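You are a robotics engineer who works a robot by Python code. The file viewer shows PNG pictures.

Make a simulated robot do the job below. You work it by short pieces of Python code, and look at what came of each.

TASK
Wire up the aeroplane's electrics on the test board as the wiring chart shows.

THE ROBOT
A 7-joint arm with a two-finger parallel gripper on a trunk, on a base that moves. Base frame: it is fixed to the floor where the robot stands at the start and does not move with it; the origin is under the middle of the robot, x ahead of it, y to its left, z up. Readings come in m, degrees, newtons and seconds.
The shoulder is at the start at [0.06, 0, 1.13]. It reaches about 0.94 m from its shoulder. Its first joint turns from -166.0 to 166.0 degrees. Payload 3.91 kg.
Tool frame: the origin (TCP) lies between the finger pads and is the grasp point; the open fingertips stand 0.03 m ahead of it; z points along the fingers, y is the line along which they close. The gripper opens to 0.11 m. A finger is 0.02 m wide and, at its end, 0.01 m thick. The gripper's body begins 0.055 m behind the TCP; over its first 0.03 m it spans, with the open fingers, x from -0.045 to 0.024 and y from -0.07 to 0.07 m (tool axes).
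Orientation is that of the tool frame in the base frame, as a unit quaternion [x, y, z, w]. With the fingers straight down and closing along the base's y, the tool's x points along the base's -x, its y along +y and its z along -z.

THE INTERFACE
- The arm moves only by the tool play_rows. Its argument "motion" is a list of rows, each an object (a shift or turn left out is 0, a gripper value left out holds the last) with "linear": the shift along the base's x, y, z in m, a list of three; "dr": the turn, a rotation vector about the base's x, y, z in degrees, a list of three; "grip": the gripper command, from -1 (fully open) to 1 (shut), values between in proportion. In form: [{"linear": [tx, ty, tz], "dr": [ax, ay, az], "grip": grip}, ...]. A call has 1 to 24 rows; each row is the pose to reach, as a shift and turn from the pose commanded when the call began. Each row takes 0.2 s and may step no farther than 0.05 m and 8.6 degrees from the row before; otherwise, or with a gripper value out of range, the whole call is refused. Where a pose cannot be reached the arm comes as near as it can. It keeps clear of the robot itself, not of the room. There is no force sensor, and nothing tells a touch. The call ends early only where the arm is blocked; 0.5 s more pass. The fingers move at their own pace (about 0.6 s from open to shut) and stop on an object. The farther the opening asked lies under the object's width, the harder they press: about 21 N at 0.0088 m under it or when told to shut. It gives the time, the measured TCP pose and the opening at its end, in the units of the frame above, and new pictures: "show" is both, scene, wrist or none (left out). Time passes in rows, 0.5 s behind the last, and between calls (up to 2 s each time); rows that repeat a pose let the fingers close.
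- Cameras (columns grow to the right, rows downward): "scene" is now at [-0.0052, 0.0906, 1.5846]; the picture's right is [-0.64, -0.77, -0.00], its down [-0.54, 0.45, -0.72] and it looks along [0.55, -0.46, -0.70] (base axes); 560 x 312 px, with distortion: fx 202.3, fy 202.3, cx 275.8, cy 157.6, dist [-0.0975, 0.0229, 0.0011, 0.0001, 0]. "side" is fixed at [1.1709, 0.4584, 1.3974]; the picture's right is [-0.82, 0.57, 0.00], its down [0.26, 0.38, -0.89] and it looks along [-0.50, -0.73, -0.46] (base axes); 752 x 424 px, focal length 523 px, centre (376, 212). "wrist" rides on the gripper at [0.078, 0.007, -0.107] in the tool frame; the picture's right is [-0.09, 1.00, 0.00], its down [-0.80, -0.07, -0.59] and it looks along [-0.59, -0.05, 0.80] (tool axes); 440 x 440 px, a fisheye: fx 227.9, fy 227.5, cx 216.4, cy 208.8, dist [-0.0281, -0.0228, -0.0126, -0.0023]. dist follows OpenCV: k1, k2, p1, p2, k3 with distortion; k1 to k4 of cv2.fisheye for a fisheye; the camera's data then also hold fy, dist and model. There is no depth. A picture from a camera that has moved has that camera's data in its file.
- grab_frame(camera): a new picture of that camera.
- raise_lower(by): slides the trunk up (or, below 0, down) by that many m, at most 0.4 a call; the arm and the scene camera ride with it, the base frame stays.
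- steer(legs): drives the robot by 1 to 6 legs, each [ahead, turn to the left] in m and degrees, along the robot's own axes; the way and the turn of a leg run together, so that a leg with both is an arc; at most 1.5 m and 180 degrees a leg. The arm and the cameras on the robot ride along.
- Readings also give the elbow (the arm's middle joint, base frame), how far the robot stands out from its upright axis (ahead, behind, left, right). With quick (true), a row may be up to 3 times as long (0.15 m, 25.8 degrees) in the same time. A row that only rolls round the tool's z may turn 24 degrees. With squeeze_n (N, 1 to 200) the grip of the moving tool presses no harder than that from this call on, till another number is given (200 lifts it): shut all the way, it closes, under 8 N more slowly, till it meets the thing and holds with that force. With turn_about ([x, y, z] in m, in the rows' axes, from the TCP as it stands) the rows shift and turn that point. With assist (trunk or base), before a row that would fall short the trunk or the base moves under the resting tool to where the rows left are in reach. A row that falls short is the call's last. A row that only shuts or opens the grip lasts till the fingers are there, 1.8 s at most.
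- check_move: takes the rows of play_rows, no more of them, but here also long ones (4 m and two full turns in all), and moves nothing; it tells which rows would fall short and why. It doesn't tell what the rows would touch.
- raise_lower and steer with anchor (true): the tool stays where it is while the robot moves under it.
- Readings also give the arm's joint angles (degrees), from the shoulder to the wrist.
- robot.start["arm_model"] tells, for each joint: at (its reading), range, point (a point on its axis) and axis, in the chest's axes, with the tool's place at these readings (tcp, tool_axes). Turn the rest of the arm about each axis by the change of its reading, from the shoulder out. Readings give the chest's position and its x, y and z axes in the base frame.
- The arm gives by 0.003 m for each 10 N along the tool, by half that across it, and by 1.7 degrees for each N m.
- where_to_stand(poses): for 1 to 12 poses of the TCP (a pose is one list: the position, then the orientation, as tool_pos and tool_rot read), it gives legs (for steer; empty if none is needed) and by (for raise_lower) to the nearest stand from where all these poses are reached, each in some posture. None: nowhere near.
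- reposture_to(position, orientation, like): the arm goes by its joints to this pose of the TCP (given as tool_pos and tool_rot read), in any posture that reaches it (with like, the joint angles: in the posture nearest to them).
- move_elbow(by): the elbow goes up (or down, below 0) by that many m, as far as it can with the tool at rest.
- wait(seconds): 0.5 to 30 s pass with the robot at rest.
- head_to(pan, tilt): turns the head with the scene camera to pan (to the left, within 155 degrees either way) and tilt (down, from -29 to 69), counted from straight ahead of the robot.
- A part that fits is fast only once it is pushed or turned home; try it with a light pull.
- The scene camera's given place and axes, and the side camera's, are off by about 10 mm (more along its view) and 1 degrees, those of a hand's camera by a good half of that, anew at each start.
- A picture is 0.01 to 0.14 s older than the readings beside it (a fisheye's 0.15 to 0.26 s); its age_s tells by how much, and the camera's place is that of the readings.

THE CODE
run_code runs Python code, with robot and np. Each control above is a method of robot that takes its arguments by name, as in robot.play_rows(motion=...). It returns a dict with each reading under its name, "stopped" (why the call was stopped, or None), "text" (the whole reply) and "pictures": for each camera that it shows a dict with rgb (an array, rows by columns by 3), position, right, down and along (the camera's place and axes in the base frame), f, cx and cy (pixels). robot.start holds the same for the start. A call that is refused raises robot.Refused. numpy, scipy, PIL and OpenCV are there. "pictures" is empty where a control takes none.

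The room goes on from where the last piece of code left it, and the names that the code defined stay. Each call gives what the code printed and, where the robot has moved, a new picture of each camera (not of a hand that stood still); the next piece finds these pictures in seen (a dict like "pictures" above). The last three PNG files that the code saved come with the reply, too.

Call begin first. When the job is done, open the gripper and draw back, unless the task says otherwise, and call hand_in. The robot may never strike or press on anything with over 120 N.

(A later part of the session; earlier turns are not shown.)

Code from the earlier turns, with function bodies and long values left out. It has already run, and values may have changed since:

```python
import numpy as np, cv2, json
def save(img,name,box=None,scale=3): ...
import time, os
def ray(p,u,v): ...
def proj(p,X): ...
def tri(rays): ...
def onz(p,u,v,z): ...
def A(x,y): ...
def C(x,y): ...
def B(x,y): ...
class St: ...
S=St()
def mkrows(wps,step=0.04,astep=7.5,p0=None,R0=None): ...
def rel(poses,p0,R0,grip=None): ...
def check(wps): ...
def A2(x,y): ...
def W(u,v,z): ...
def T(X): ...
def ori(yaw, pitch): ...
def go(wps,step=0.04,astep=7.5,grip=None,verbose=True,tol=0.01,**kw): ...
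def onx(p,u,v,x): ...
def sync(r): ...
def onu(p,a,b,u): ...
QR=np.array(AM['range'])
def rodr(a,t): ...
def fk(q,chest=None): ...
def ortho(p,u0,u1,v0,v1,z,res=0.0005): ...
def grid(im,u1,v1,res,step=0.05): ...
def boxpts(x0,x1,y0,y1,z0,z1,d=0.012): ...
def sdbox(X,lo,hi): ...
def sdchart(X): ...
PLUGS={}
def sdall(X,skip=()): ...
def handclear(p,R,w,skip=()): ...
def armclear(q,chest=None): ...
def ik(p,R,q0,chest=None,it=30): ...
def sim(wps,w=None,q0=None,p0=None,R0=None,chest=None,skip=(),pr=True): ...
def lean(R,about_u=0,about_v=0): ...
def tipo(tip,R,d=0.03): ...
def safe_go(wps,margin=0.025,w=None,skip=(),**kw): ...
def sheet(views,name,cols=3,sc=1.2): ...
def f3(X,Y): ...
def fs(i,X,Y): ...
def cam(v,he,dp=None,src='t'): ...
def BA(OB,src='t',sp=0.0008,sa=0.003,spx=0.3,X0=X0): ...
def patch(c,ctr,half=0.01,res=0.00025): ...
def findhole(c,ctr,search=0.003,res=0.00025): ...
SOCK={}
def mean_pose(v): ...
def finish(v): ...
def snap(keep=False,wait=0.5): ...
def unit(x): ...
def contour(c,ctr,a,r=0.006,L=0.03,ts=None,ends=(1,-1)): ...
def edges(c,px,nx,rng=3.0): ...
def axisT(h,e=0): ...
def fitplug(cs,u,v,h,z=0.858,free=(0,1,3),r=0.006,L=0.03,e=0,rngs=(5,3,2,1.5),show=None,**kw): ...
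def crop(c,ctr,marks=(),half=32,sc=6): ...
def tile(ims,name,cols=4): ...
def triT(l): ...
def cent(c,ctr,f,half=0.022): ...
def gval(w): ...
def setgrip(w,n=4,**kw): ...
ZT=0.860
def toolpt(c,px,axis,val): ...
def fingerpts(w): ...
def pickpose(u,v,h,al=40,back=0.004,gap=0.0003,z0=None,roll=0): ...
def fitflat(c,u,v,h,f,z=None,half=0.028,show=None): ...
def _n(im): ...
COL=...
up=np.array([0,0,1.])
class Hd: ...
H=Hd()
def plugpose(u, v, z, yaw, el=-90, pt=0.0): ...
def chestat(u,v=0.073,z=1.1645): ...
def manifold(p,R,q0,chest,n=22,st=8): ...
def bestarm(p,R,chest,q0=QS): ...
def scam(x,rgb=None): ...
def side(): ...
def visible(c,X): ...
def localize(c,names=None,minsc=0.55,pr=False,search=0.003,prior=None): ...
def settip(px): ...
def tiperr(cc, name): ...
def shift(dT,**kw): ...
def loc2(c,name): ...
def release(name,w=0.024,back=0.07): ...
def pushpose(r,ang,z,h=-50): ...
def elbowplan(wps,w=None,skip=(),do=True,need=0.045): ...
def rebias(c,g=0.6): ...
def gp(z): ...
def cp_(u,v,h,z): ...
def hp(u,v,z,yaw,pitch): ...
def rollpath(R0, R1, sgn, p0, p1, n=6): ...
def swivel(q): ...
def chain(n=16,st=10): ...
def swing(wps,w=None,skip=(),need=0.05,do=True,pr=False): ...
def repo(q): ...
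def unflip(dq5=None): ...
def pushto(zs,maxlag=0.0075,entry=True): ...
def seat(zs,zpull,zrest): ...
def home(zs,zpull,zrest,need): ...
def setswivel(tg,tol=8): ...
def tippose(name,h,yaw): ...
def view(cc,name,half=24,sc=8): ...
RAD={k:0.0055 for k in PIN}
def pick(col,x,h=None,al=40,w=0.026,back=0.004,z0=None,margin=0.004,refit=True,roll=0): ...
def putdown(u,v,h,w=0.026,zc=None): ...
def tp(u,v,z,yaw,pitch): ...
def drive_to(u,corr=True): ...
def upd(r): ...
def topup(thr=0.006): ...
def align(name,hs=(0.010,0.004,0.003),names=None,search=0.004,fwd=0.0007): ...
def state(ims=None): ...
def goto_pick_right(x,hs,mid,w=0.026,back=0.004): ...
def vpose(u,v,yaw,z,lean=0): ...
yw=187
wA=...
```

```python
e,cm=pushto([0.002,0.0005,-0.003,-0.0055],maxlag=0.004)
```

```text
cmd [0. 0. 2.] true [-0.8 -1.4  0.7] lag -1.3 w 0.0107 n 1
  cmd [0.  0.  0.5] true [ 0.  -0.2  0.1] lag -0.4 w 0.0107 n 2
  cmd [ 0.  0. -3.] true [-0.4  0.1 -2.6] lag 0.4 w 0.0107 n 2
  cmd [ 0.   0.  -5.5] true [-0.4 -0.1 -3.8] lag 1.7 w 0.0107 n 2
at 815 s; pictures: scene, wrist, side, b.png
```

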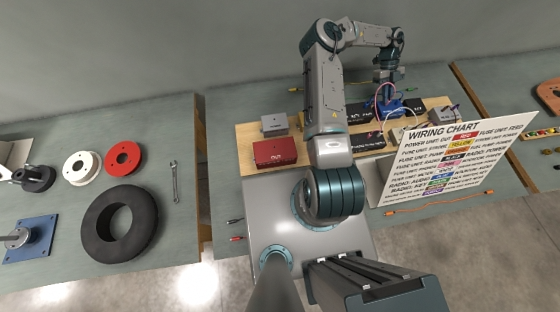

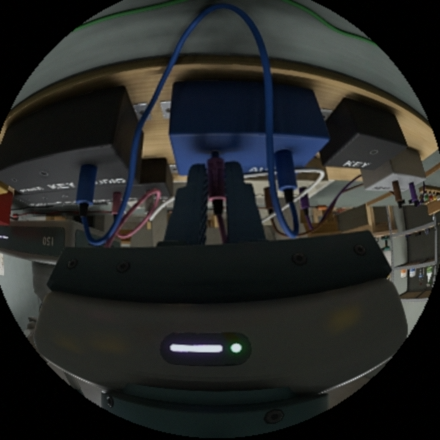

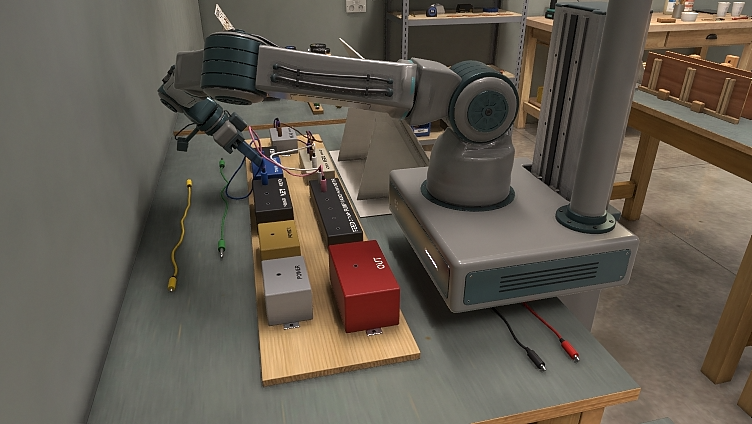

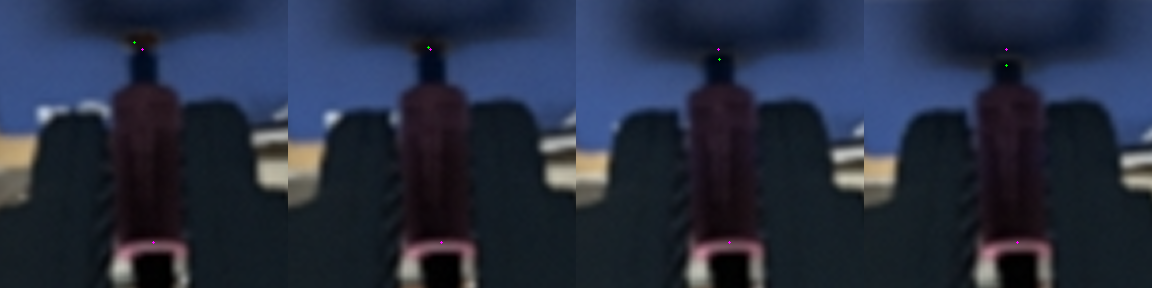

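```python
ok=home([-0.009,-0.012,-0.014,-0.0155,-0.0165],-0.008,-0.0098,-0.0085);print(ok)
```

```text
cmd [ 0.  0. -9.] true [-0.7  0.2 -5.8] lag 3.2 w 0.0107 n 1
  cmd [  0.   0. -12.] true [-0.7 -0.7 -8.7] lag 3.3 w 0.0107 n 1
  cmd [  0.   0. -14.] true [  0.1  -0.7 -10.8] lag 3.2 w 0.0107 n 0
  cmd [  0.    0.  -15.5] true [  0.4  -0.6 -10.1] lag 5.4 w 0.0107 n 1
  cmd [  0.    0.  -16.5] true [ -0.1  -0.1 -10.5] lag 6.0 w 0.0107 n 2
  cmd [ 0.  0. -8.] true [  0.2  -0.4 -10.4] lag -2.4 w 0.0107 n 2
  cmd [ 0.   0.  -9.8] true [ -0.4  -0.2 -10.5] lag -0.7 w 0.0107 n 2
True
at 823 s; pictures: scene, wrist, side, b1.png
```

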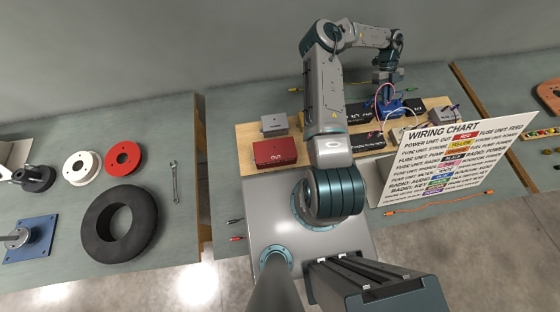

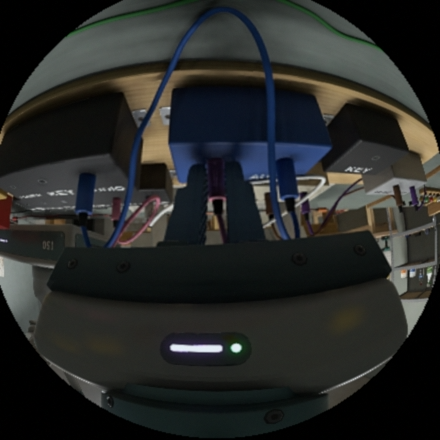

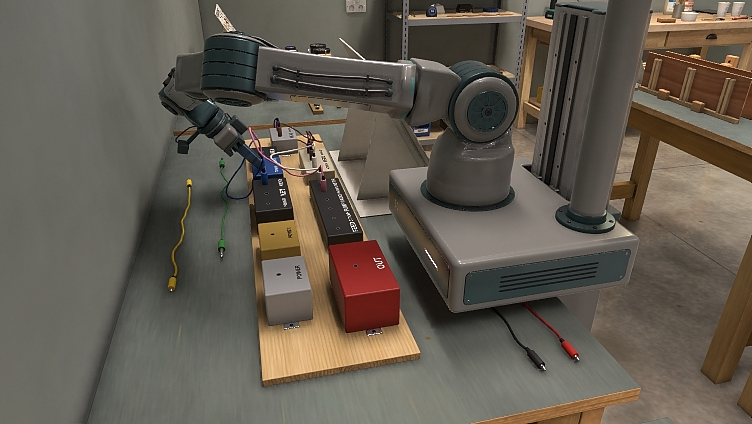

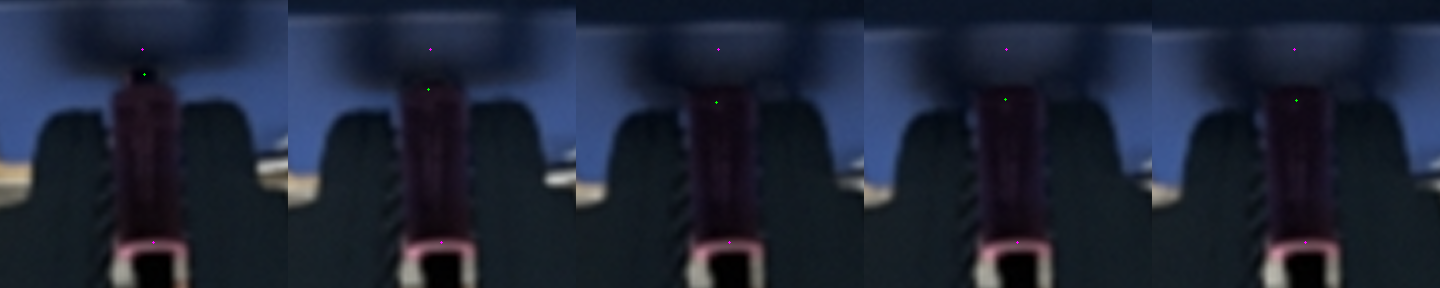

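```python
pushto([-0.0155,-0.011],entry=False,maxlag=0.009);os.remove('b.png')
setgrip(0.024,4)
p0=S.cp.copy()
wo=[(p0+W(0.02,0.002,0.022),ori(yw,34)),(p0+W(0.045,0.004,0.06),ori(yw,25)),(p0+W(0.06,0.01,0.12),ori(yw,18))]
sim(wo)
if safe_go(wo,step=0.012,astep=4,margin=0.002):
    PLUGS['I_POW']=SOCK['I_POW'].copy()
    c=snap();s=side();save(s['rgb'],'s.png',(150,60,370,260),4);save(c['rgb'],'w.png',scale=2)
```

```text
cmd [  0.    0.  -15.5] true [ 0.1 -0.7 -9.9] lag 5.6 w 0.0107 n 1
  cmd [  0.   0. -11.] true [ -0.2  -0.3 -10.4] lag 0.6 w 0.0107 n 2
sim: ikerr 0.0 q [  4.  62. -67.  76.  39.  81. 106.] {'finger': (0.0146, 'intercom'), 'body': (0.0693, 'plug R_AUD'), 'cam': (0.0308, 'wall'), 'wrist': (0.0338, 'wall'), 'arm': (0.0418, 'wall')}
at T [ 0.9872 -0.3058  1.0762] err mm [-0.3  0.   0.4] 0.38 w 0.0238 q [  4.   62.  -66.7  76.1  38.9  81.6 105.9]
at 830 s; pictures: scene, wrist, side, s.png, w.png
```

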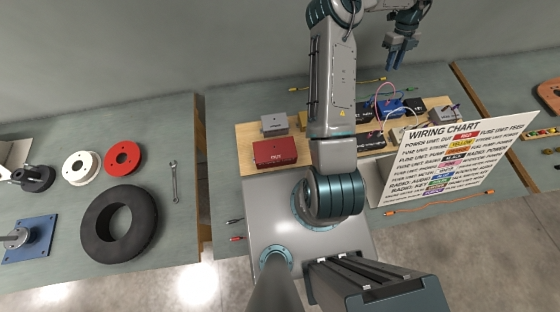

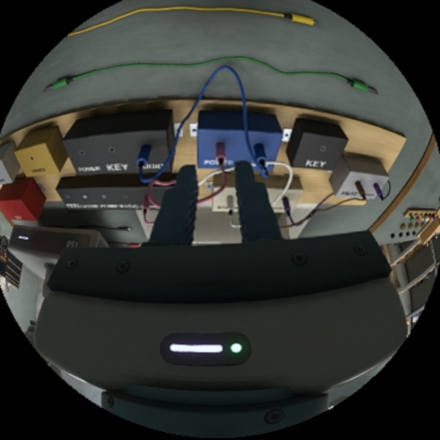

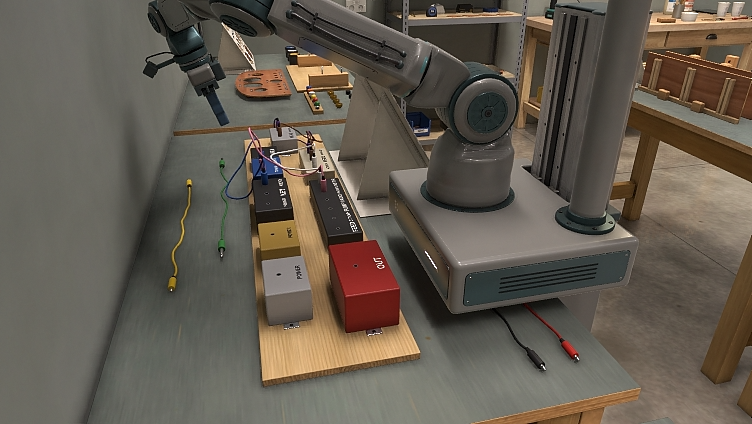

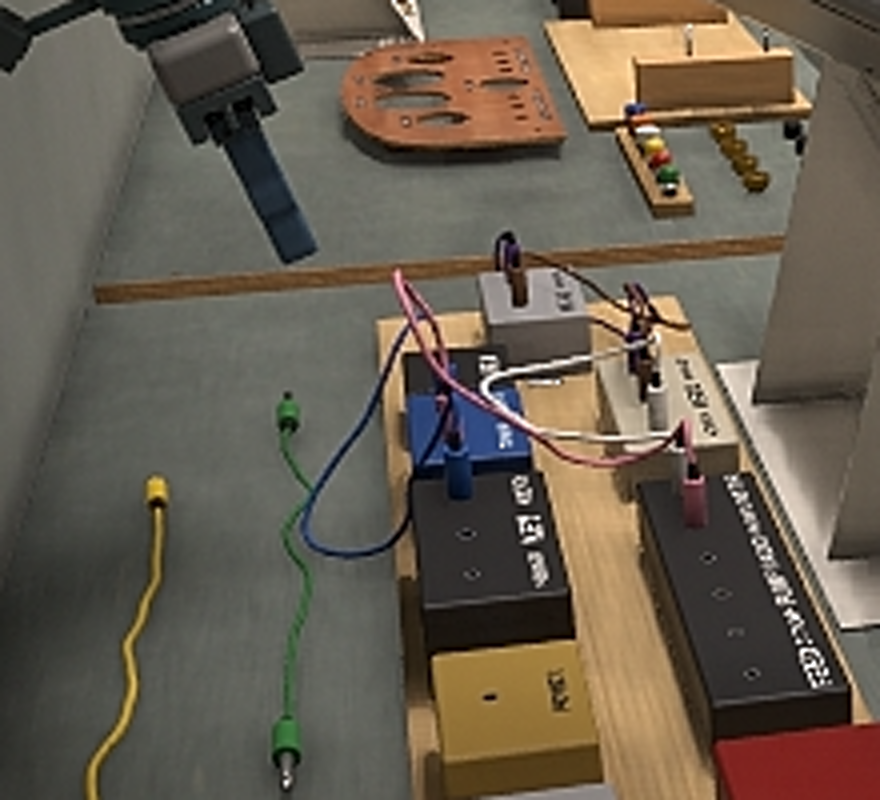

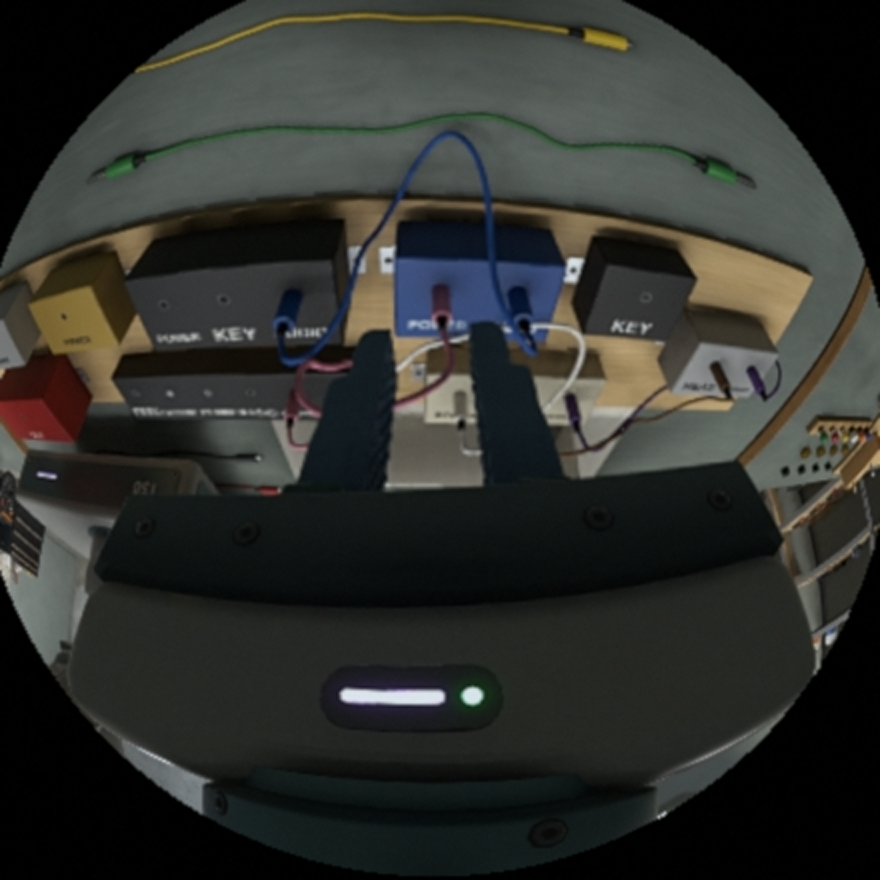

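```python
sh=[]
xl,s1=fitflat(c,1.005,-0.073,90,COL['green'],z=ZT+RAD['green'],show=sh);xr,s2=fitflat(c,1.009,-0.524,-90,COL['green'],z=ZT+RAD['green'],show=sh);print(xl,s1,xr,s2);tile(sh,'a.png')
def probe(pp,pR,q0,w=0.028,tag=''):
    q,e=ik(pp,pR,np.array(q0,float),None);cl=handclear(pp,pR,w,());cl['arm']=armclear(q,None);cl.pop('finger')
    print(tag,round(e,4),np.round(q),round(swivel(q)),cl)
for h in(-90,-85,-80):
    for q0 in([-3,87,-65,93,128,21,130],[5,80,-50,85,130,10,130]):
        probe(*pickpose(1.009,-0.524,h),q0,tag=h)
for h in(90,100,105): probe(*pickpose(1.005,-0.073,h),[-3,69,-41,86,79,93,21],tag=h)
```

```text
[  1.006  -0.074 102.   ] 0.5 [  1.009   -0.5225 -91.5   ] 0.51
-90 0.0 [ 30.  71. -23.  74. 110. -20. 121.] 22 {'body': (0.021, 'talk'), 'cam': (0.1021, 'talk'), 'wrist': (0.0435, 'plug I_AUD'), 'arm': (0.0468, 'chart')}
-90 0.0 [ 28.  72. -27.  74. 116. -18. 118.] 26 {'body': (0.021, 'talk'), 'cam': (0.1021, 'talk'), 'wrist': (0.0435, 'plug I_AUD'), 'arm': (0.0515, 'plug I_AUD')}
-85 0.0001 [ 27.  71. -29.  77. 102. -13. 130.] 28 {'body': (0.0138, 'talk'), 'cam': (0.1001, 'talk'), 'wrist': (0.0303, 'plug I_AUD'), 'arm': (0.0382, 'plug I_AUD')}
-85 0.0 [ 24.  73. -35.  77. 114.  -9. 123.] 34 {'body': (0.0138, 'talk'), 'cam': (0.1001, 'talk'), 'wrist': (0.0303, 'plug I_AUD'), 'arm': (0.0383, 'plug I_AUD')}
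-80 0.0001 [ 15.  81. -52.  79. 106.   7. 141.] 54 {'body': (0.007, 'talk'), 'cam': (0.0984, 'talk'), 'wrist': (0.0177, 'plug I_AUD'), 'arm': (0.0256, 'plug I_AUD')}
-80 0.0001 [ 18.  78. -47.  79. 117.   4. 125.] 48 {'body': (0.007, 'talk'), 'cam': (0.0984, 'talk'), 'wrist': (0.0177, 'plug I_AUD'), 'arm': (0.0256, 'plug I_AUD')}
90 0.0 [  7.  73. -44.  91.  74.  96.   7.] 43 {'body': (0.017, 'radio'), 'cam': (0.0953, 'radio'), 'wrist': (0.0391, 'plug R_AUD'), 'arm': (0.0471, 'plug R_AUD')}
100 0.0 [  6.  75. -44.  85.  68.  98.   4.] 44 {'body': (0.0278, 'radio'), 'cam': (0.1013, 'radio'), 'wrist': (0.0574, 'radio'), 'arm': (0.0671, 'wall')}
105 0.0 [  6.  76. -45.  82.  66.  99.   2.] 44 {'body': (0.0281, 'table'), 'cam': (0.1045, 'radio'), 'wrist': (0.044, 'wall'), 'arm': (0.052, 'wall')}
at 830 s; pictures: a.png
```

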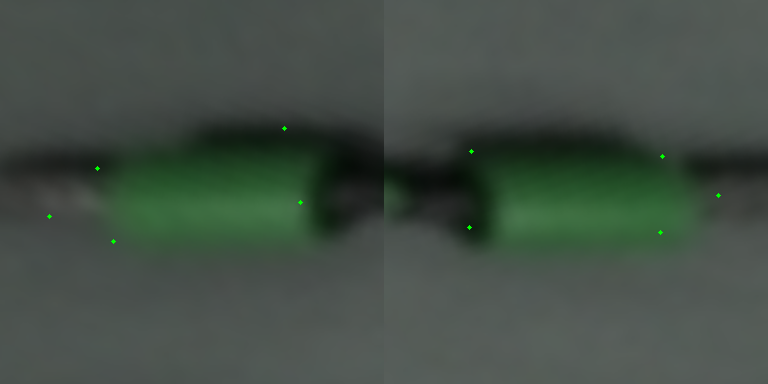

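```python
def ppath(keys,f=None,dmax=25):
    f=hp if f is None else f;out=[];keys=[np.array(k,float) for k in keys]
    for a,b in zip(keys[:-1],keys[1:]):
        n=int(max(1,np.ceil(np.abs(b-a)[3:].max()/dmax)))
        out+=[f(*(a+(b-a)*t)) for t in np.arange(1,n+1)/n]
    return out
def here():
    z=T(S.cR.apply([0,0,1]));y=T(S.cR.apply([0,1,0]));yaw=np.degrees(np.arctan2(y[1],y[0]))-90
    fw=axisT(yaw);return np.array([*T(S.cp+S.cR.apply(H.c)),yaw,np.degrees(np.arctan2(z@fw,-z[2]))])
print(here(),swivel(S.q))
k0=here();k0[3]%=360
w1=ppath([k0,(1.0,-0.33,1.08,270,5),(1.0,-0.35,1.08,360,0)])
e,q1,_=sim(w1,w=0.028)
pp,pR=pickpose(1.009,-0.523,-90)
w2=ppath([(1.0,-0.35,1.08,360,0),(1.0,-0.42,1.06,420,-25),(1.005,-0.48,1.02,450,-50)])+[(pp+0.07*up,pR),(pp,pR)]
import itertools
p1,R1=w1[-1]
sv=(S.q.copy(),S.cp.copy(),S.cR,S.p.copy(),S.R)
S.q,S.cp,S.cR,S.p,S.R=q1.copy(),p1,R1,p1,R1
try: C_=chain()
finally: S.q,S.cp,S.cR,S.p,S.R=sv
for k in sorted(C_):
    if k%2==0 and -10<swivel(C_[k])<60:
        print(k,round(swivel(C_[k])),np.round(C_[k]));sim(w2,w=0.028,q0=C_[k].copy(),p0=p1,R0=R1)
```

```text
[   0.9763   -0.3078    1.0461 -173.       18.    ] 55.383358612238766
sim: ikerr 0.0002 q [ 29.  43. -26.  75.  19.  67. -56.] {'finger': (0.103, 'plug I_POW'), 'body': (0.0977, 'wall'), 'cam': (0.0308, 'wall'), 'wrist': (0.0475, 'wall'), 'arm': (0.0556, 'wall')}
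-4 -1 [ 45.  40.   2.  75.  -1.  65. -43.]
sim: ikerr 0.0001 q [ 30.  71. -23.  74. -70.  21. -58.] {'finger': (0.0003, 'table'), 'body': (0.021, 'talk'), 'cam': (0.1021, 'talk'), 'wrist': (0.0428, 'wall'), 'arm': (0.0467, 'chart')}
-2 8 [ 37.  41. -12.  75.   9.  65. -50.]
sim: ikerr 0.0001 q [ 23.  74. -35.  74. -48.  14. -72.] {'finger': (0.0003, 'table'), 'body': (0.021, 'talk'), 'cam': (0.1021, 'talk'), 'wrist': (0.0428, 'wall'), 'arm': (0.0509, 'wall')}
0 18 [ 29.  43. -26.  75.  19.  67. -56.]
sim: ikerr 0.0 q [ 20.  77. -41.  74. -26.  11. -88.] {'finger': (0.0003, 'table'), 'body': (0.021, 'talk'), 'cam': (0.1021, 'talk'), 'wrist': (0.0428, 'wall'), 'arm': (0.0509, 'wall')}
2 28 [ 22.  46. -39.  75.  29.  69. -63.]
sim: ikerr 0.0 q [  18.   79.  -46.   74.   -7.   10. -104.] {'finger': (0.0003, 'table'), 'body': (0.021, 'talk'), 'cam': (0.1021, 'talk'), 'wrist': (0.0428, 'wall'), 'arm': (0.0509, 'wall')}
4 39 [ 16.  50. -52.  75.  40.  73. -69.]
sim: ikerr 0.0 q [  16.   81.  -50.   74.   13.   10. -120.] {'finger': (0.0003, 'table'), 'body': (0.021, 'talk'), 'cam': (0.1021, 'talk'), 'wrist': (0.0428, 'wall'), 'arm': (0.0509, 'wall')}
6 51 [ 11.  57. -65.  75.  51.  79. -74.]
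sim: ikerr 0.0 q [  14.   83.  -55.   74.   34.   12. -137.] {'finger': (0.0003, 'table'), 'body': (0.021, 'talk'), 'cam': (0.1021, 'talk'), 'wrist': (0.0428, 'wall'), 'arm': (0.0509, 'wall')}
at 830 s; pictures: none, as the robot has not moved
```

```python
topup(0.003);setgrip(0.028)
if safe_go(w1,step=0.03,astep=8):
    print(swivel(S.q));setswivel(15)
    sim(w2)
    if safe_go(w2[:-1],step=0.025,astep=6):
        print(swivel(S.q));sim(w2[-1:])
        s=side();save(s['rgb'],'s.png',(130,30,370,240),4)
```

```text
at T [ 0.9967 -0.3519  1.1126] err mm [-1.7 -1.4  0.9] 0.29 w 0.0276 q [ 29.1  42.4 -25.8  75.   18.5  66.5 -56.3]
17.58528805387393
sim: ikerr 0.0 q [ 20.  76. -42.  74. -26.  11. -88.] {'finger': (0.0003, 'table'), 'body': (0.021, 'talk'), 'cam': (0.1021, 'talk'), 'wrist': (0.0428, 'wall'), 'arm': (0.0509, 'wall')}
at T [ 1.0094 -0.5015  0.9556] err mm [ 0.4  1.  -1.6] 0.11 w 0.0276 q [ 20.3  67.3 -39.4  78.1 -29.1  13.6 -91.6]
36.152939717881125
sim: ikerr 0.0 q [ 20.  77. -41.  74. -27.  11. -87.] {'finger': (0.0003, 'table'), 'body': (0.021, 'talk'), 'cam': (0.1021, 'talk'), 'wrist': (0.0437, 'plug I_AUD'), 'arm': (0.0516, 'plug I_AUD')}
at 841 s; pictures: scene, wrist, side, s.png
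```

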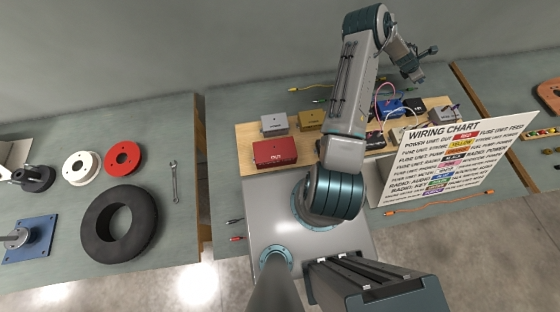

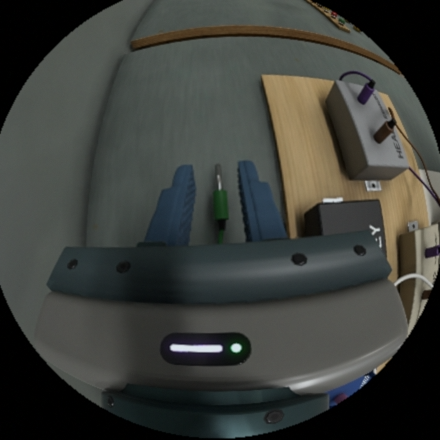

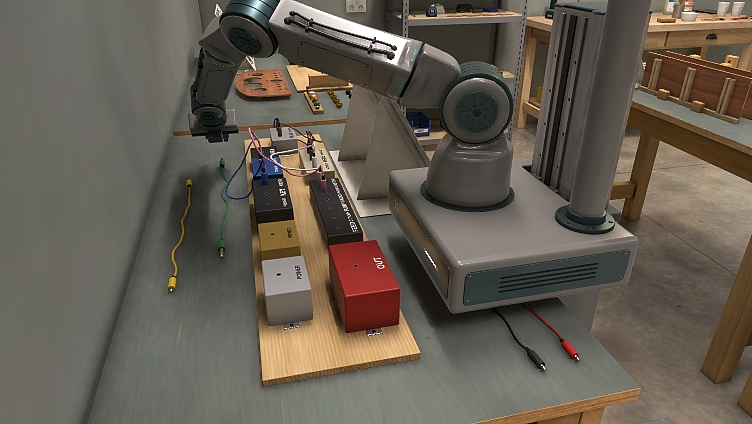

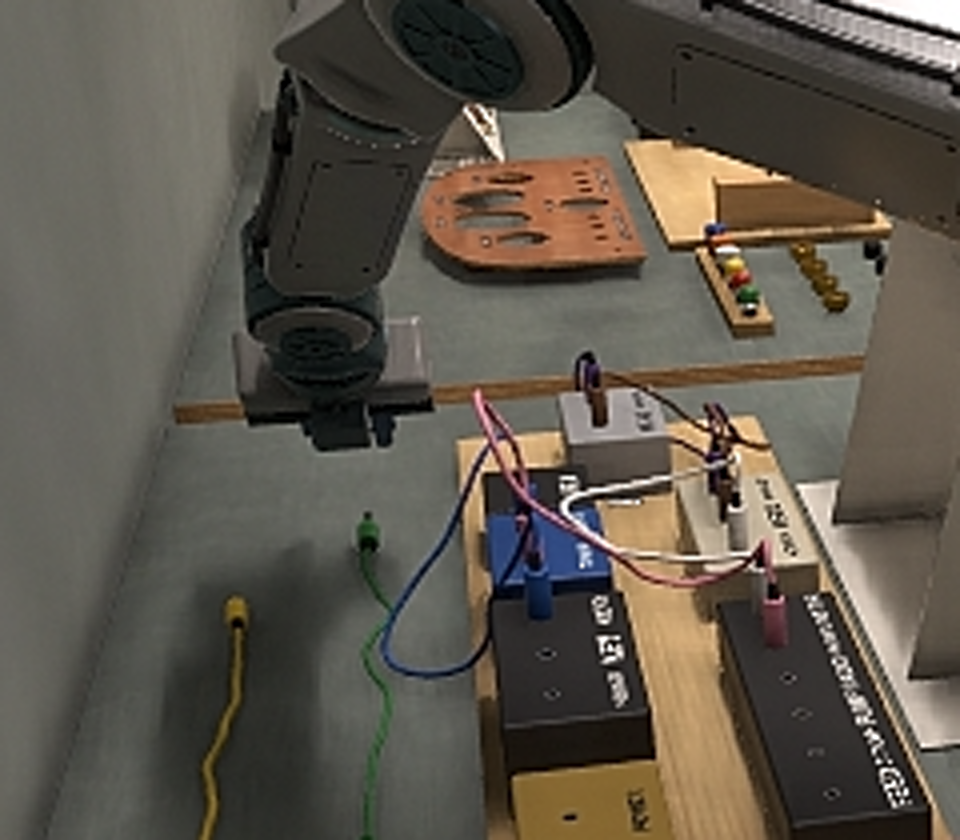

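```python
ok=pick('green',[1.009,-0.523,-90],h=-91,w=0.028);print(ok,S.q)
```

```text
fit [  1.0082  -0.5218 -90.    ] 0.57
at pick: off [-0.6 -0.  -0.2]
width 0.0127
in hand [-0.0025  0.0002  0.0293] heading off 1.5 0.56
tip px [[212.9774 125.8751]] (crop: col=171+x/5, row=120+y/5)
True [ 20.5  72.4 -40.   75.5 -28.8  13.3 -88. ]
at 850 s; pictures: scene, wrist, side, a.png
```

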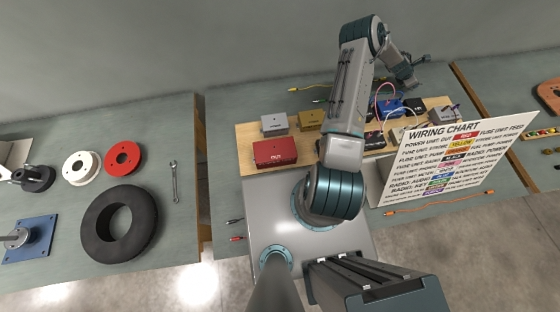

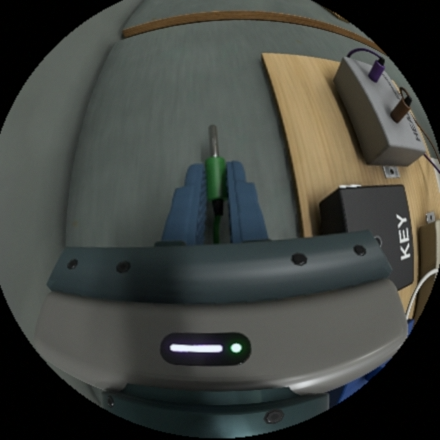

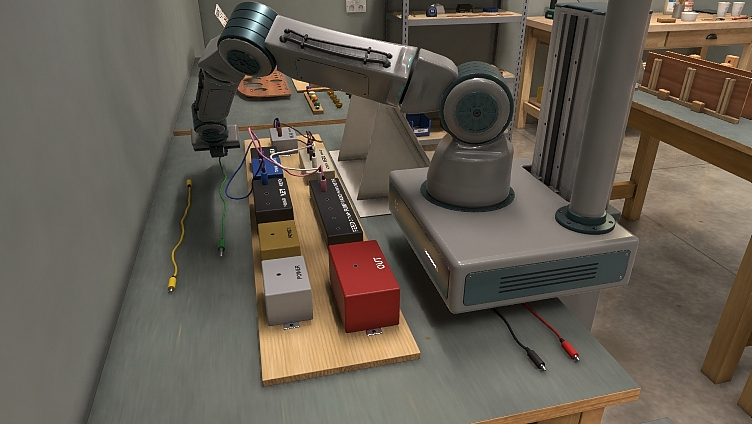

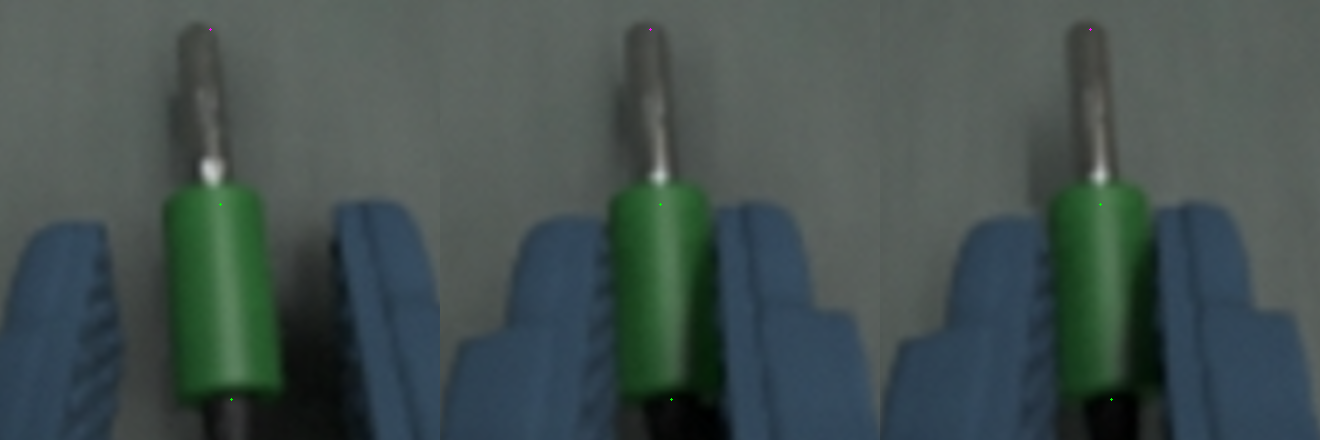

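```python
settip((212.4,124.3));H.c=H.tip-0.044*H.a
print(QR.T);k0=here();print(k0)
for nm,keys in {
 'short':[k0,(1.015,-0.49,0.98,89,-50),(1.0,-0.45,1.04,130,-25),(0.96,-0.45,1.05,170,10),(0.915,-0.467,1.03,200,40)],
 'short2':[k0,(1.015,-0.49,0.98,100,-55),(1.02,-0.45,1.02,125,-55),(1.0,-0.45,1.04,150,-20),(0.96,-0.45,1.05,180,10),(0.915,-0.467,1.03,200,40)],
 'long':[k0,(1.015,-0.48,0.98,89,-50),(1.02,-0.40,1.05,30,-20),(1.02,-0.36,1.10,-45,20),(1.0,-0.38,1.11,-100,40),(0.93,-0.45,1.08,-145,40),(0.906,-0.467,1.03,-160,40)]}.items():
    w_=ppath(keys)+[tippose('T_KEY',0.025,200),tippose('T_KEY',-0.033,200)];print(nm);sim(w_)
```

```text
tip [ 0.0265 -0.0001  0.0638] along 0.04501357324249221
[[-164.  -84. -147.    2. -164. -115. -172.]
 [ 164.  118.  147.  147.  164.  115.  172.]]
[  1.0083  -0.5231   0.8965  89.     -50.    ]
short
sim: ikerr 0.2438 q [  89.   83.   79.   80.  -98.  111. -172.] {'finger': (0.0033, 'talk'), 'body': (0.042, 'plug I_AUD'), 'cam': (0.0549, 'wall'), 'wrist': (0.0367, 'wall'), 'arm': (-0.0632, 'chart')}
short2
sim: ikerr 0.0001 q [  24.   84.  -62.   51. -154.  -78.  -79.] {'finger': (0.0033, 'talk'), 'body': (0.042, 'plug I_AUD'), 'cam': (0.055, 'wall'), 'wrist': (0.0367, 'wall'), 'arm': (0.0433, 'chart')}
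long
sim: ikerr 0.0 q [ 22.  87. -71.  51.  35.  80.  98.] {'finger': (0.0033, 'talk'), 'body': (0.042, 'plug I_AUD'), 'cam': (0.0608, 'wall'), 'wrist': (0.0014, 'wall'), 'arm': (0.0095, 'wall')}
at 850 s; pictures: none, as the robot has not moved
```

```python
topup(0.003)
keys=[k0,(1.015,-0.49,0.98,100,-55),(1.02,-0.45,1.02,125,-55),(1.0,-0.45,1.04,150,-20),(0.96,-0.45,1.05,180,10),(0.915,-0.467,1.03,200,40)]
for i in (2,3,4): sim(ppath(keys[:i]))
print(check(ppath(keys)))
if safe_go(ppath(keys[:2]),step=0.02,astep=3,margin=0.01):
    sim(ppath(keys[1:3]));sim(ppath(keys[1:]))
```

```text
sim: ikerr 0.0 q [  9.  66. -52.  91. -32.  -2. -88.] {'finger': (0.051, 'table'), 'body': (0.0468, 'talk'), 'cam': (0.1367, 'plug I_AUD'), 'wrist': (0.0641, 'plug I_AUD'), 'arm': (0.0756, 'plug I_POW')}
sim: ikerr 0.0 q [  6.  60. -59. 105. -39. -32. -99.] {'finger': (0.051, 'table'), 'body': (0.0468, 'talk'), 'cam': (0.1367, 'plug I_AUD'), 'wrist': (0.0641, 'plug I_AUD'), 'arm': (0.0756, 'plug I_POW')}
sim: ikerr 0.0001 q [  23.   56.  -54.   78. -116.  -58.  -59.] {'finger': (0.051, 'table'), 'body': (0.0468, 'talk'), 'cam': (0.1065, 'wall'), 'wrist': (0.0641, 'plug I_AUD'), 'arm': (0.0756, 'plug I_POW')}
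every row is in reach
at T [ 1.0105 -0.4677  0.9997] err mm [-0.3 -0.9  1. ] 0.1 w 0.0126 q [  8.7  65.7 -52.1  91.5 -32.9  -2.  -87.5]
sim: ikerr 0.0 q [  5.  61. -60. 105. -40. -32. -99.] {'finger': (0.097, 'talk'), 'body': (0.0636, 'plug I_AUD'), 'cam': (0.1437, 'wall'), 'wrist': (0.087, 'plug I_AUD'), 'arm': (0.1063, 'plug I_POW')}
sim: ikerr 0.0002 q [  24.   76.  -66.   48. -157.  -86.  -83.] {'finger': (0.0943, 'plug I_AUD'), 'body': (0.0636, 'plug I_AUD'), 'cam': (0.055, 'wall'), 'wrist': (0.0367, 'wall'), 'arm': (0.0433, 'chart')}
at 851 s; pictures: scene, wrist, side
```

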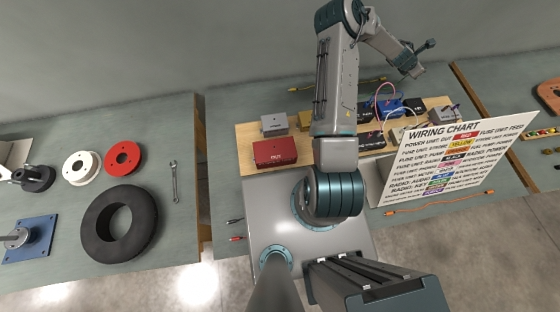

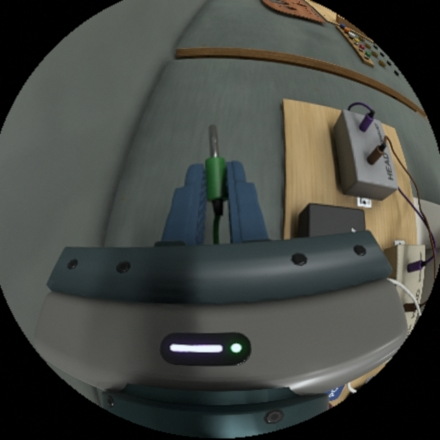

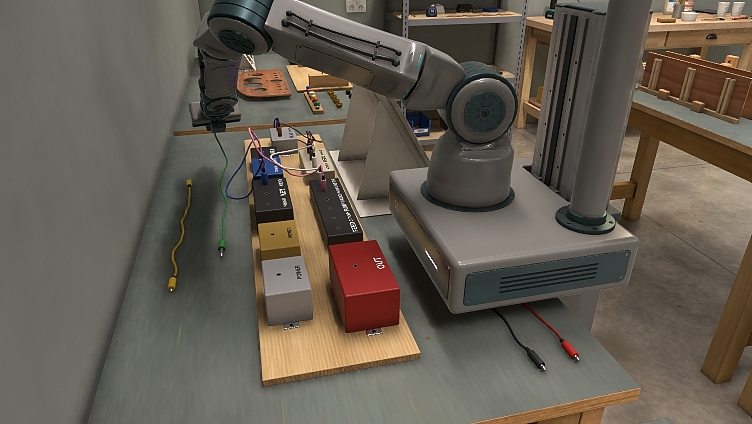

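```python
keys=[here(),(1.02,-0.43,1.0,125,-55),(1.0,-0.43,1.02,150,-20),(0.97,-0.45,1.02,180,10),(0.925,-0.467,1.01,200,35)]
wA=ppath(keys)+[tippose('T_KEY',0.035,200)]
sim(wA);sim(wA+[tippose('T_KEY',-0.033,200)])
if safe_go(ppath(keys[:3]),step=0.02,astep=4,margin=0.02):
    wB=ppath(keys[2:])+[tippose('T_KEY',0.035,200)]
    sim(wB)
    if safe_go(wB,step=0.02,astep=5,margin=0.02):
        c=snap();s=side();save(s['rgb'],'s.png',(150,60,370,280),4);save(c['rgb'],'w.png',scale=2)
```

```text
sim: ikerr 0.9563 q [  45.   91. -141.    2.  -76. -110.  -72.] {'finger': (0.067, 'wall'), 'body': (0.009, 'wall'), 'cam': (0.0436, 'wall'), 'wrist': (-0.1146, 'wall'), 'arm': (-0.1202, 'wall')}
sim: ikerr 0.9563 q [  45.   96. -141.    2.  -76. -105.  -68.] {'finger': (0.0033, 'talk'), 'body': (0.009, 'wall'), 'cam': (0.0436, 'wall'), 'wrist': (-0.1146, 'wall'), 'arm': (-0.1202, 'wall')}
NOT GOING 0.8749 [  17.  118. -109.    2. -164. -115. -172.] {'finger': (0.067, 'wall'), 'body': (0.009, 'wall'), 'cam': (0.0436, 'wall'), 'wrist': (-0.1146, 'wall'), 'arm': (-0.1202, 'wall')}
at 851 s; pictures: none, as the robot has not moved
```

```python
def here(near=0):
    z=T(S.cR.apply([0,0,1]));y=T(S.cR.apply([0,1,0]));yaw=np.degrees(np.arctan2(y[1],y[0]))-90;yaw=(yaw-near+180)%360-180+near
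    fw=axisT(yaw);return np.array([*T(S.cp+S.cR.apply(H.c)),yaw,np.degrees(np.arctan2(z@fw,-z[2]))])
print(keys[0]);keys[0]=here(100);print(keys[0])
wA=ppath(keys)+[tippose('T_KEY',0.035,200)]
sim(wA);sim(wA+[tippose('T_KEY',-0.033,200)])
if safe_go(ppath(keys[:3]),step=0.02,astep=4,margin=0.02):
    wB=ppath(keys[2:])+[tippose('T_KEY',0.035,200)]
    sim(wB)
    if safe_go(wB,step=0.02,astep=5,margin=0.02):
        c=snap();s=side();save(s['rgb'],'s.png',(150,60,370,280),4);save(c['rgb'],'w.png',scale=2)
```

```text
[   1.015   -0.49     0.98  -260.     -55.   ]
[  1.015  -0.49    0.98  100.    -55.   ]
sim: ikerr 0.0001 q [  22.   80.  -68.   52. -153.  -82.  -83.] {'finger': (0.0713, 'talk'), 'body': (0.0523, 'plug I_AUD'), 'cam': (0.0511, 'wall'), 'wrist': (0.0419, 'wall'), 'arm': (0.0447, 'chart')}
sim: ikerr 0.0001 q [  23.   85.  -66.   51. -151.  -78.  -80.] {'finger': (0.0033, 'talk'), 'body': (0.042, 'plug I_AUD'), 'cam': (0.0511, 'wall'), 'wrist': (0.0419, 'wall'), 'arm': (0.0447, 'chart')}
at T [ 0.9927 -0.4253  1.0495] err mm [0.1 0.5 0.6] 0.36 w 0.0126 q [  20.6   55.3  -53.7   82.8 -113.6  -54.8  -61.7]
sim: ikerr 0.0 q [  23.   78.  -65.   52. -156.  -81.  -82.] {'finger': (0.0713, 'talk'), 'body': (0.0868, 'plug I_AUD'), 'cam': (0.0511, 'wall'), 'wrist': (0.0419, 'wall'), 'arm': (0.0432, 'chart')}
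at T [ 0.9255 -0.4601  1.013 ] err mm [ 0.2 -0.1  0.1] 0.34 w 0.0126 q [  21.1   82.8  -75.8   52.  -144.5  -84.2  -86.8]
at 861 s; pictures: scene, wrist, side, s.png, w.png
```

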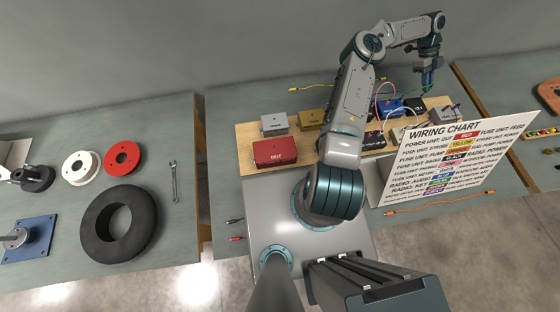

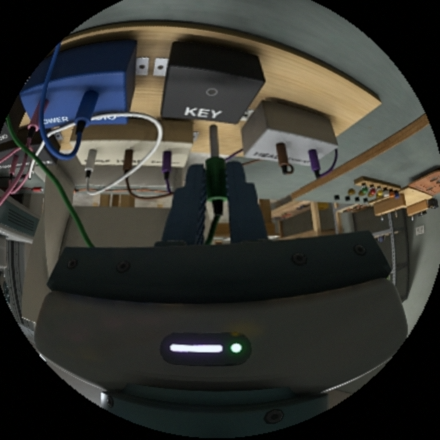

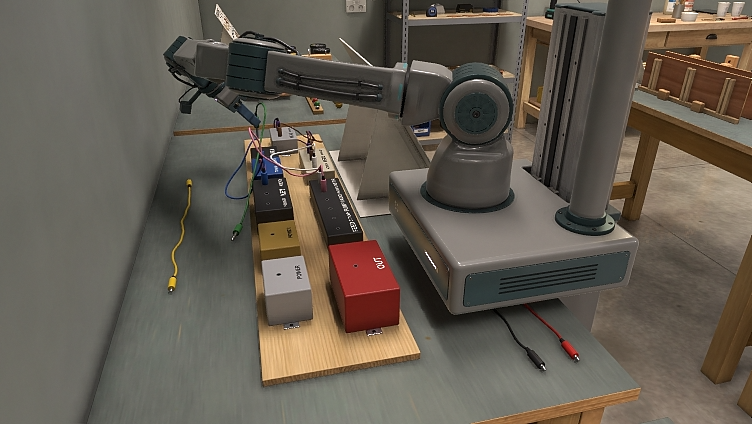

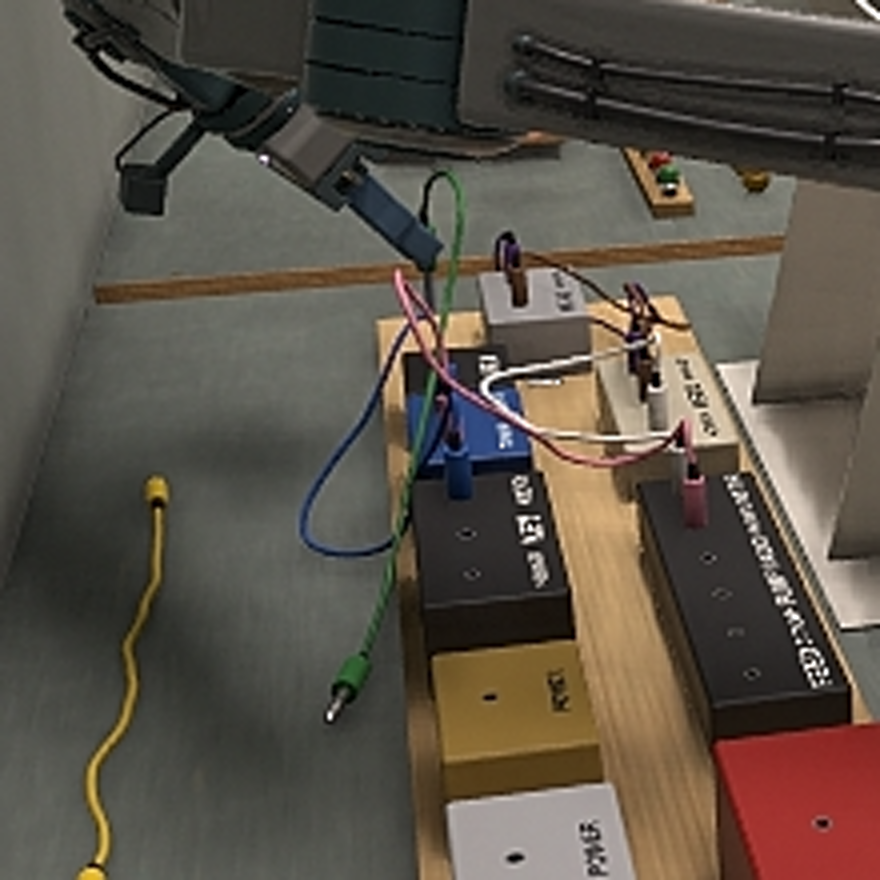

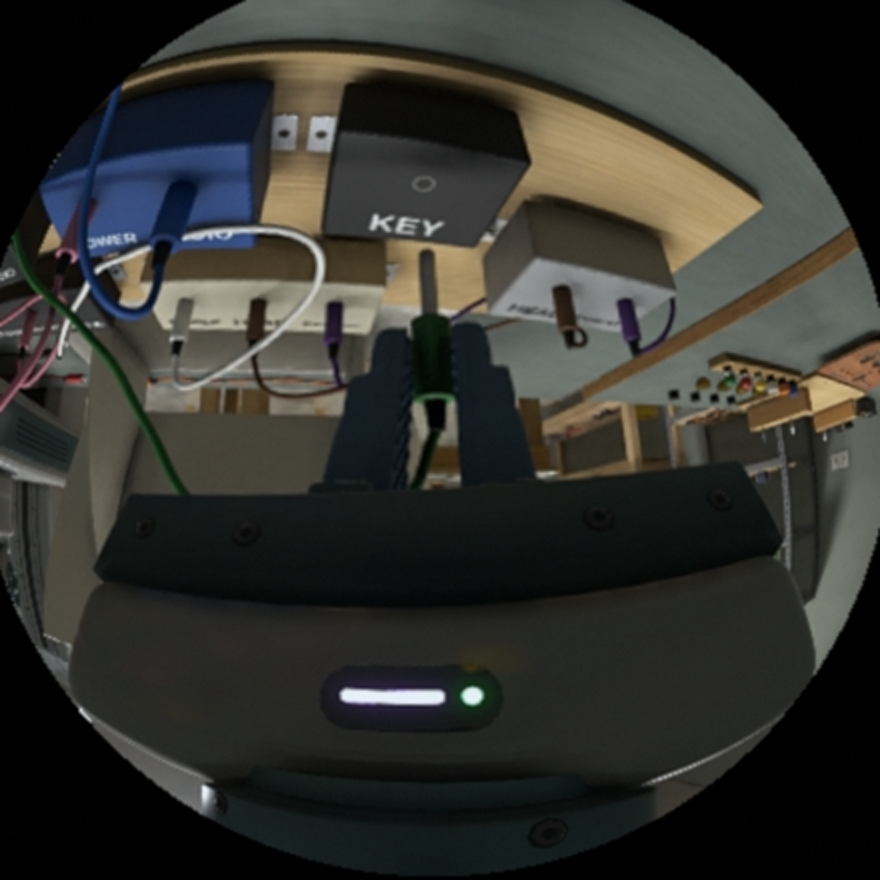

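```python
topup(0.003)
e_,q_,wst=sim([tippose('T_KEY',-0.033,200)])
if wst['arm'][0]>0.025:
    safe_go([tippose('T_KEY',0.025,200)],step=0.012,margin=0.02)
    e=align('T_KEY',names=['T_KEY','R_KEY'])
```

```text
sim: ikerr 0.0 q [  22.   88.  -74.   51. -142.  -81.  -83.] {'finger': (0.0033, 'talk'), 'body': (0.042, 'plug I_AUD'), 'cam': (0.0691, 'wall'), 'wrist': (0.0459, 'wall'), 'arm': (0.0538, 'wall')}
at T [ 0.9261 -0.4612  1.0036] err mm [ 0.8 -1.2  0.7] 0.33 w 0.0126 q [  21.4   83.6  -75.4   51.6 -144.2  -83.8  -86.2]
  err mm [ 1.37  0.77 25.68] ['T_KEY']
  err mm [-0.35  0.67 10.47] ['T_KEY']
  err mm [-0.42 -0.59  3.86] ['T_KEY']
loc [] d mm [0. 0. 0.] res px None
  final err mm [ 0.37 -1.24  2.  ] False axis [ 0.0043  0.0045 -1.    ]
at 868 s; pictures: scene, wrist, side, a.png
```

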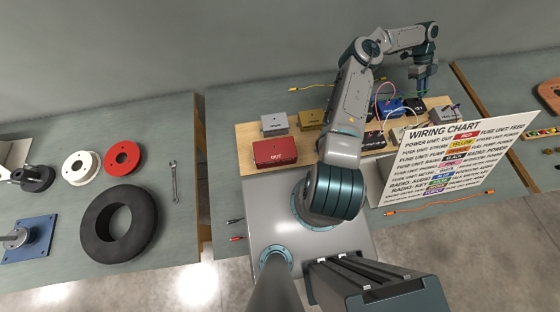

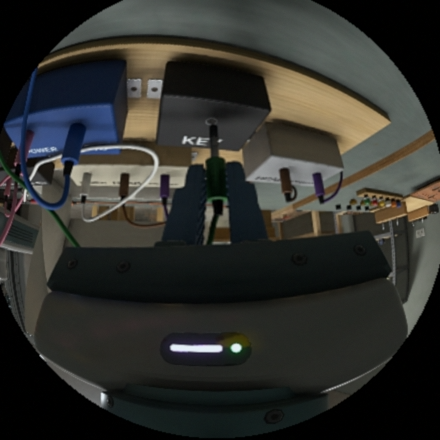

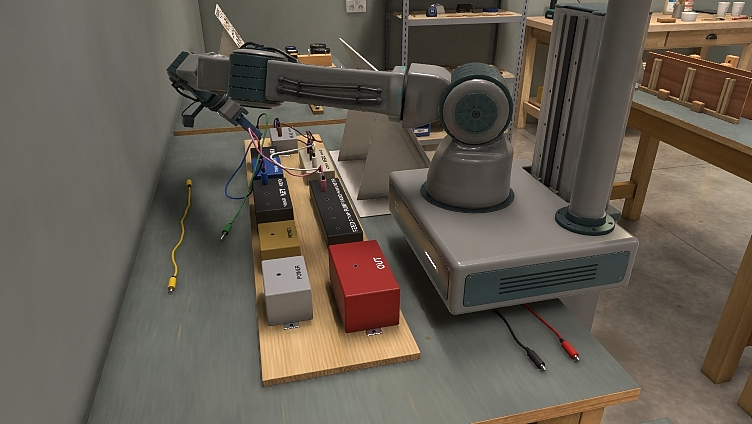

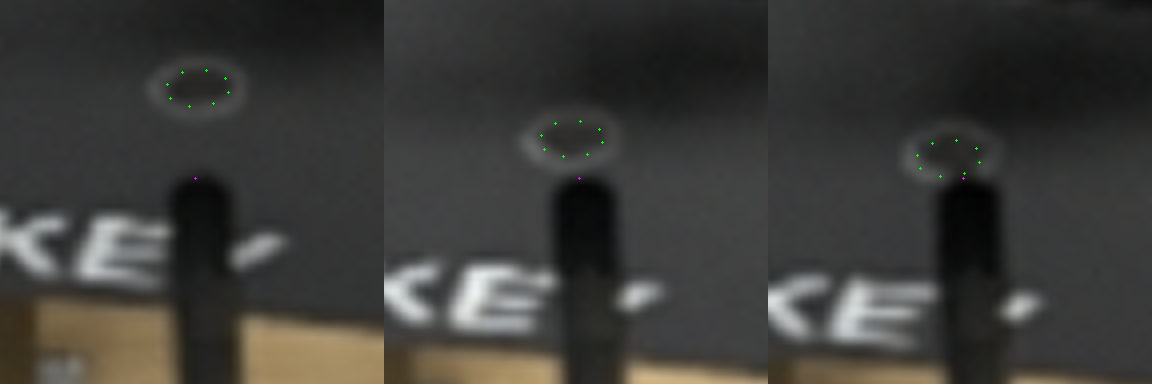

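```python
settip((212.9,124.3))
e=align('T_KEY',hs=(0.005,0.004),names=['T_KEY','R_KEY'])
```

```text
tip [0.0264 0.0003 0.0637] along 0.04396166407757518
  err mm [ 0.69 -1.4   2.04] []
  err mm [-0.89  0.98  4.15] ['T_KEY']
loc [('T_KEY', 0.79)] d mm [-0.02  0.66 -0.24] res px 0.05
  final err mm [ 0.33 -0.1   5.26] True axis [ 0.0047  0.0042 -1.    ]
at 874 s; pictures: scene, wrist, side, a.png
```

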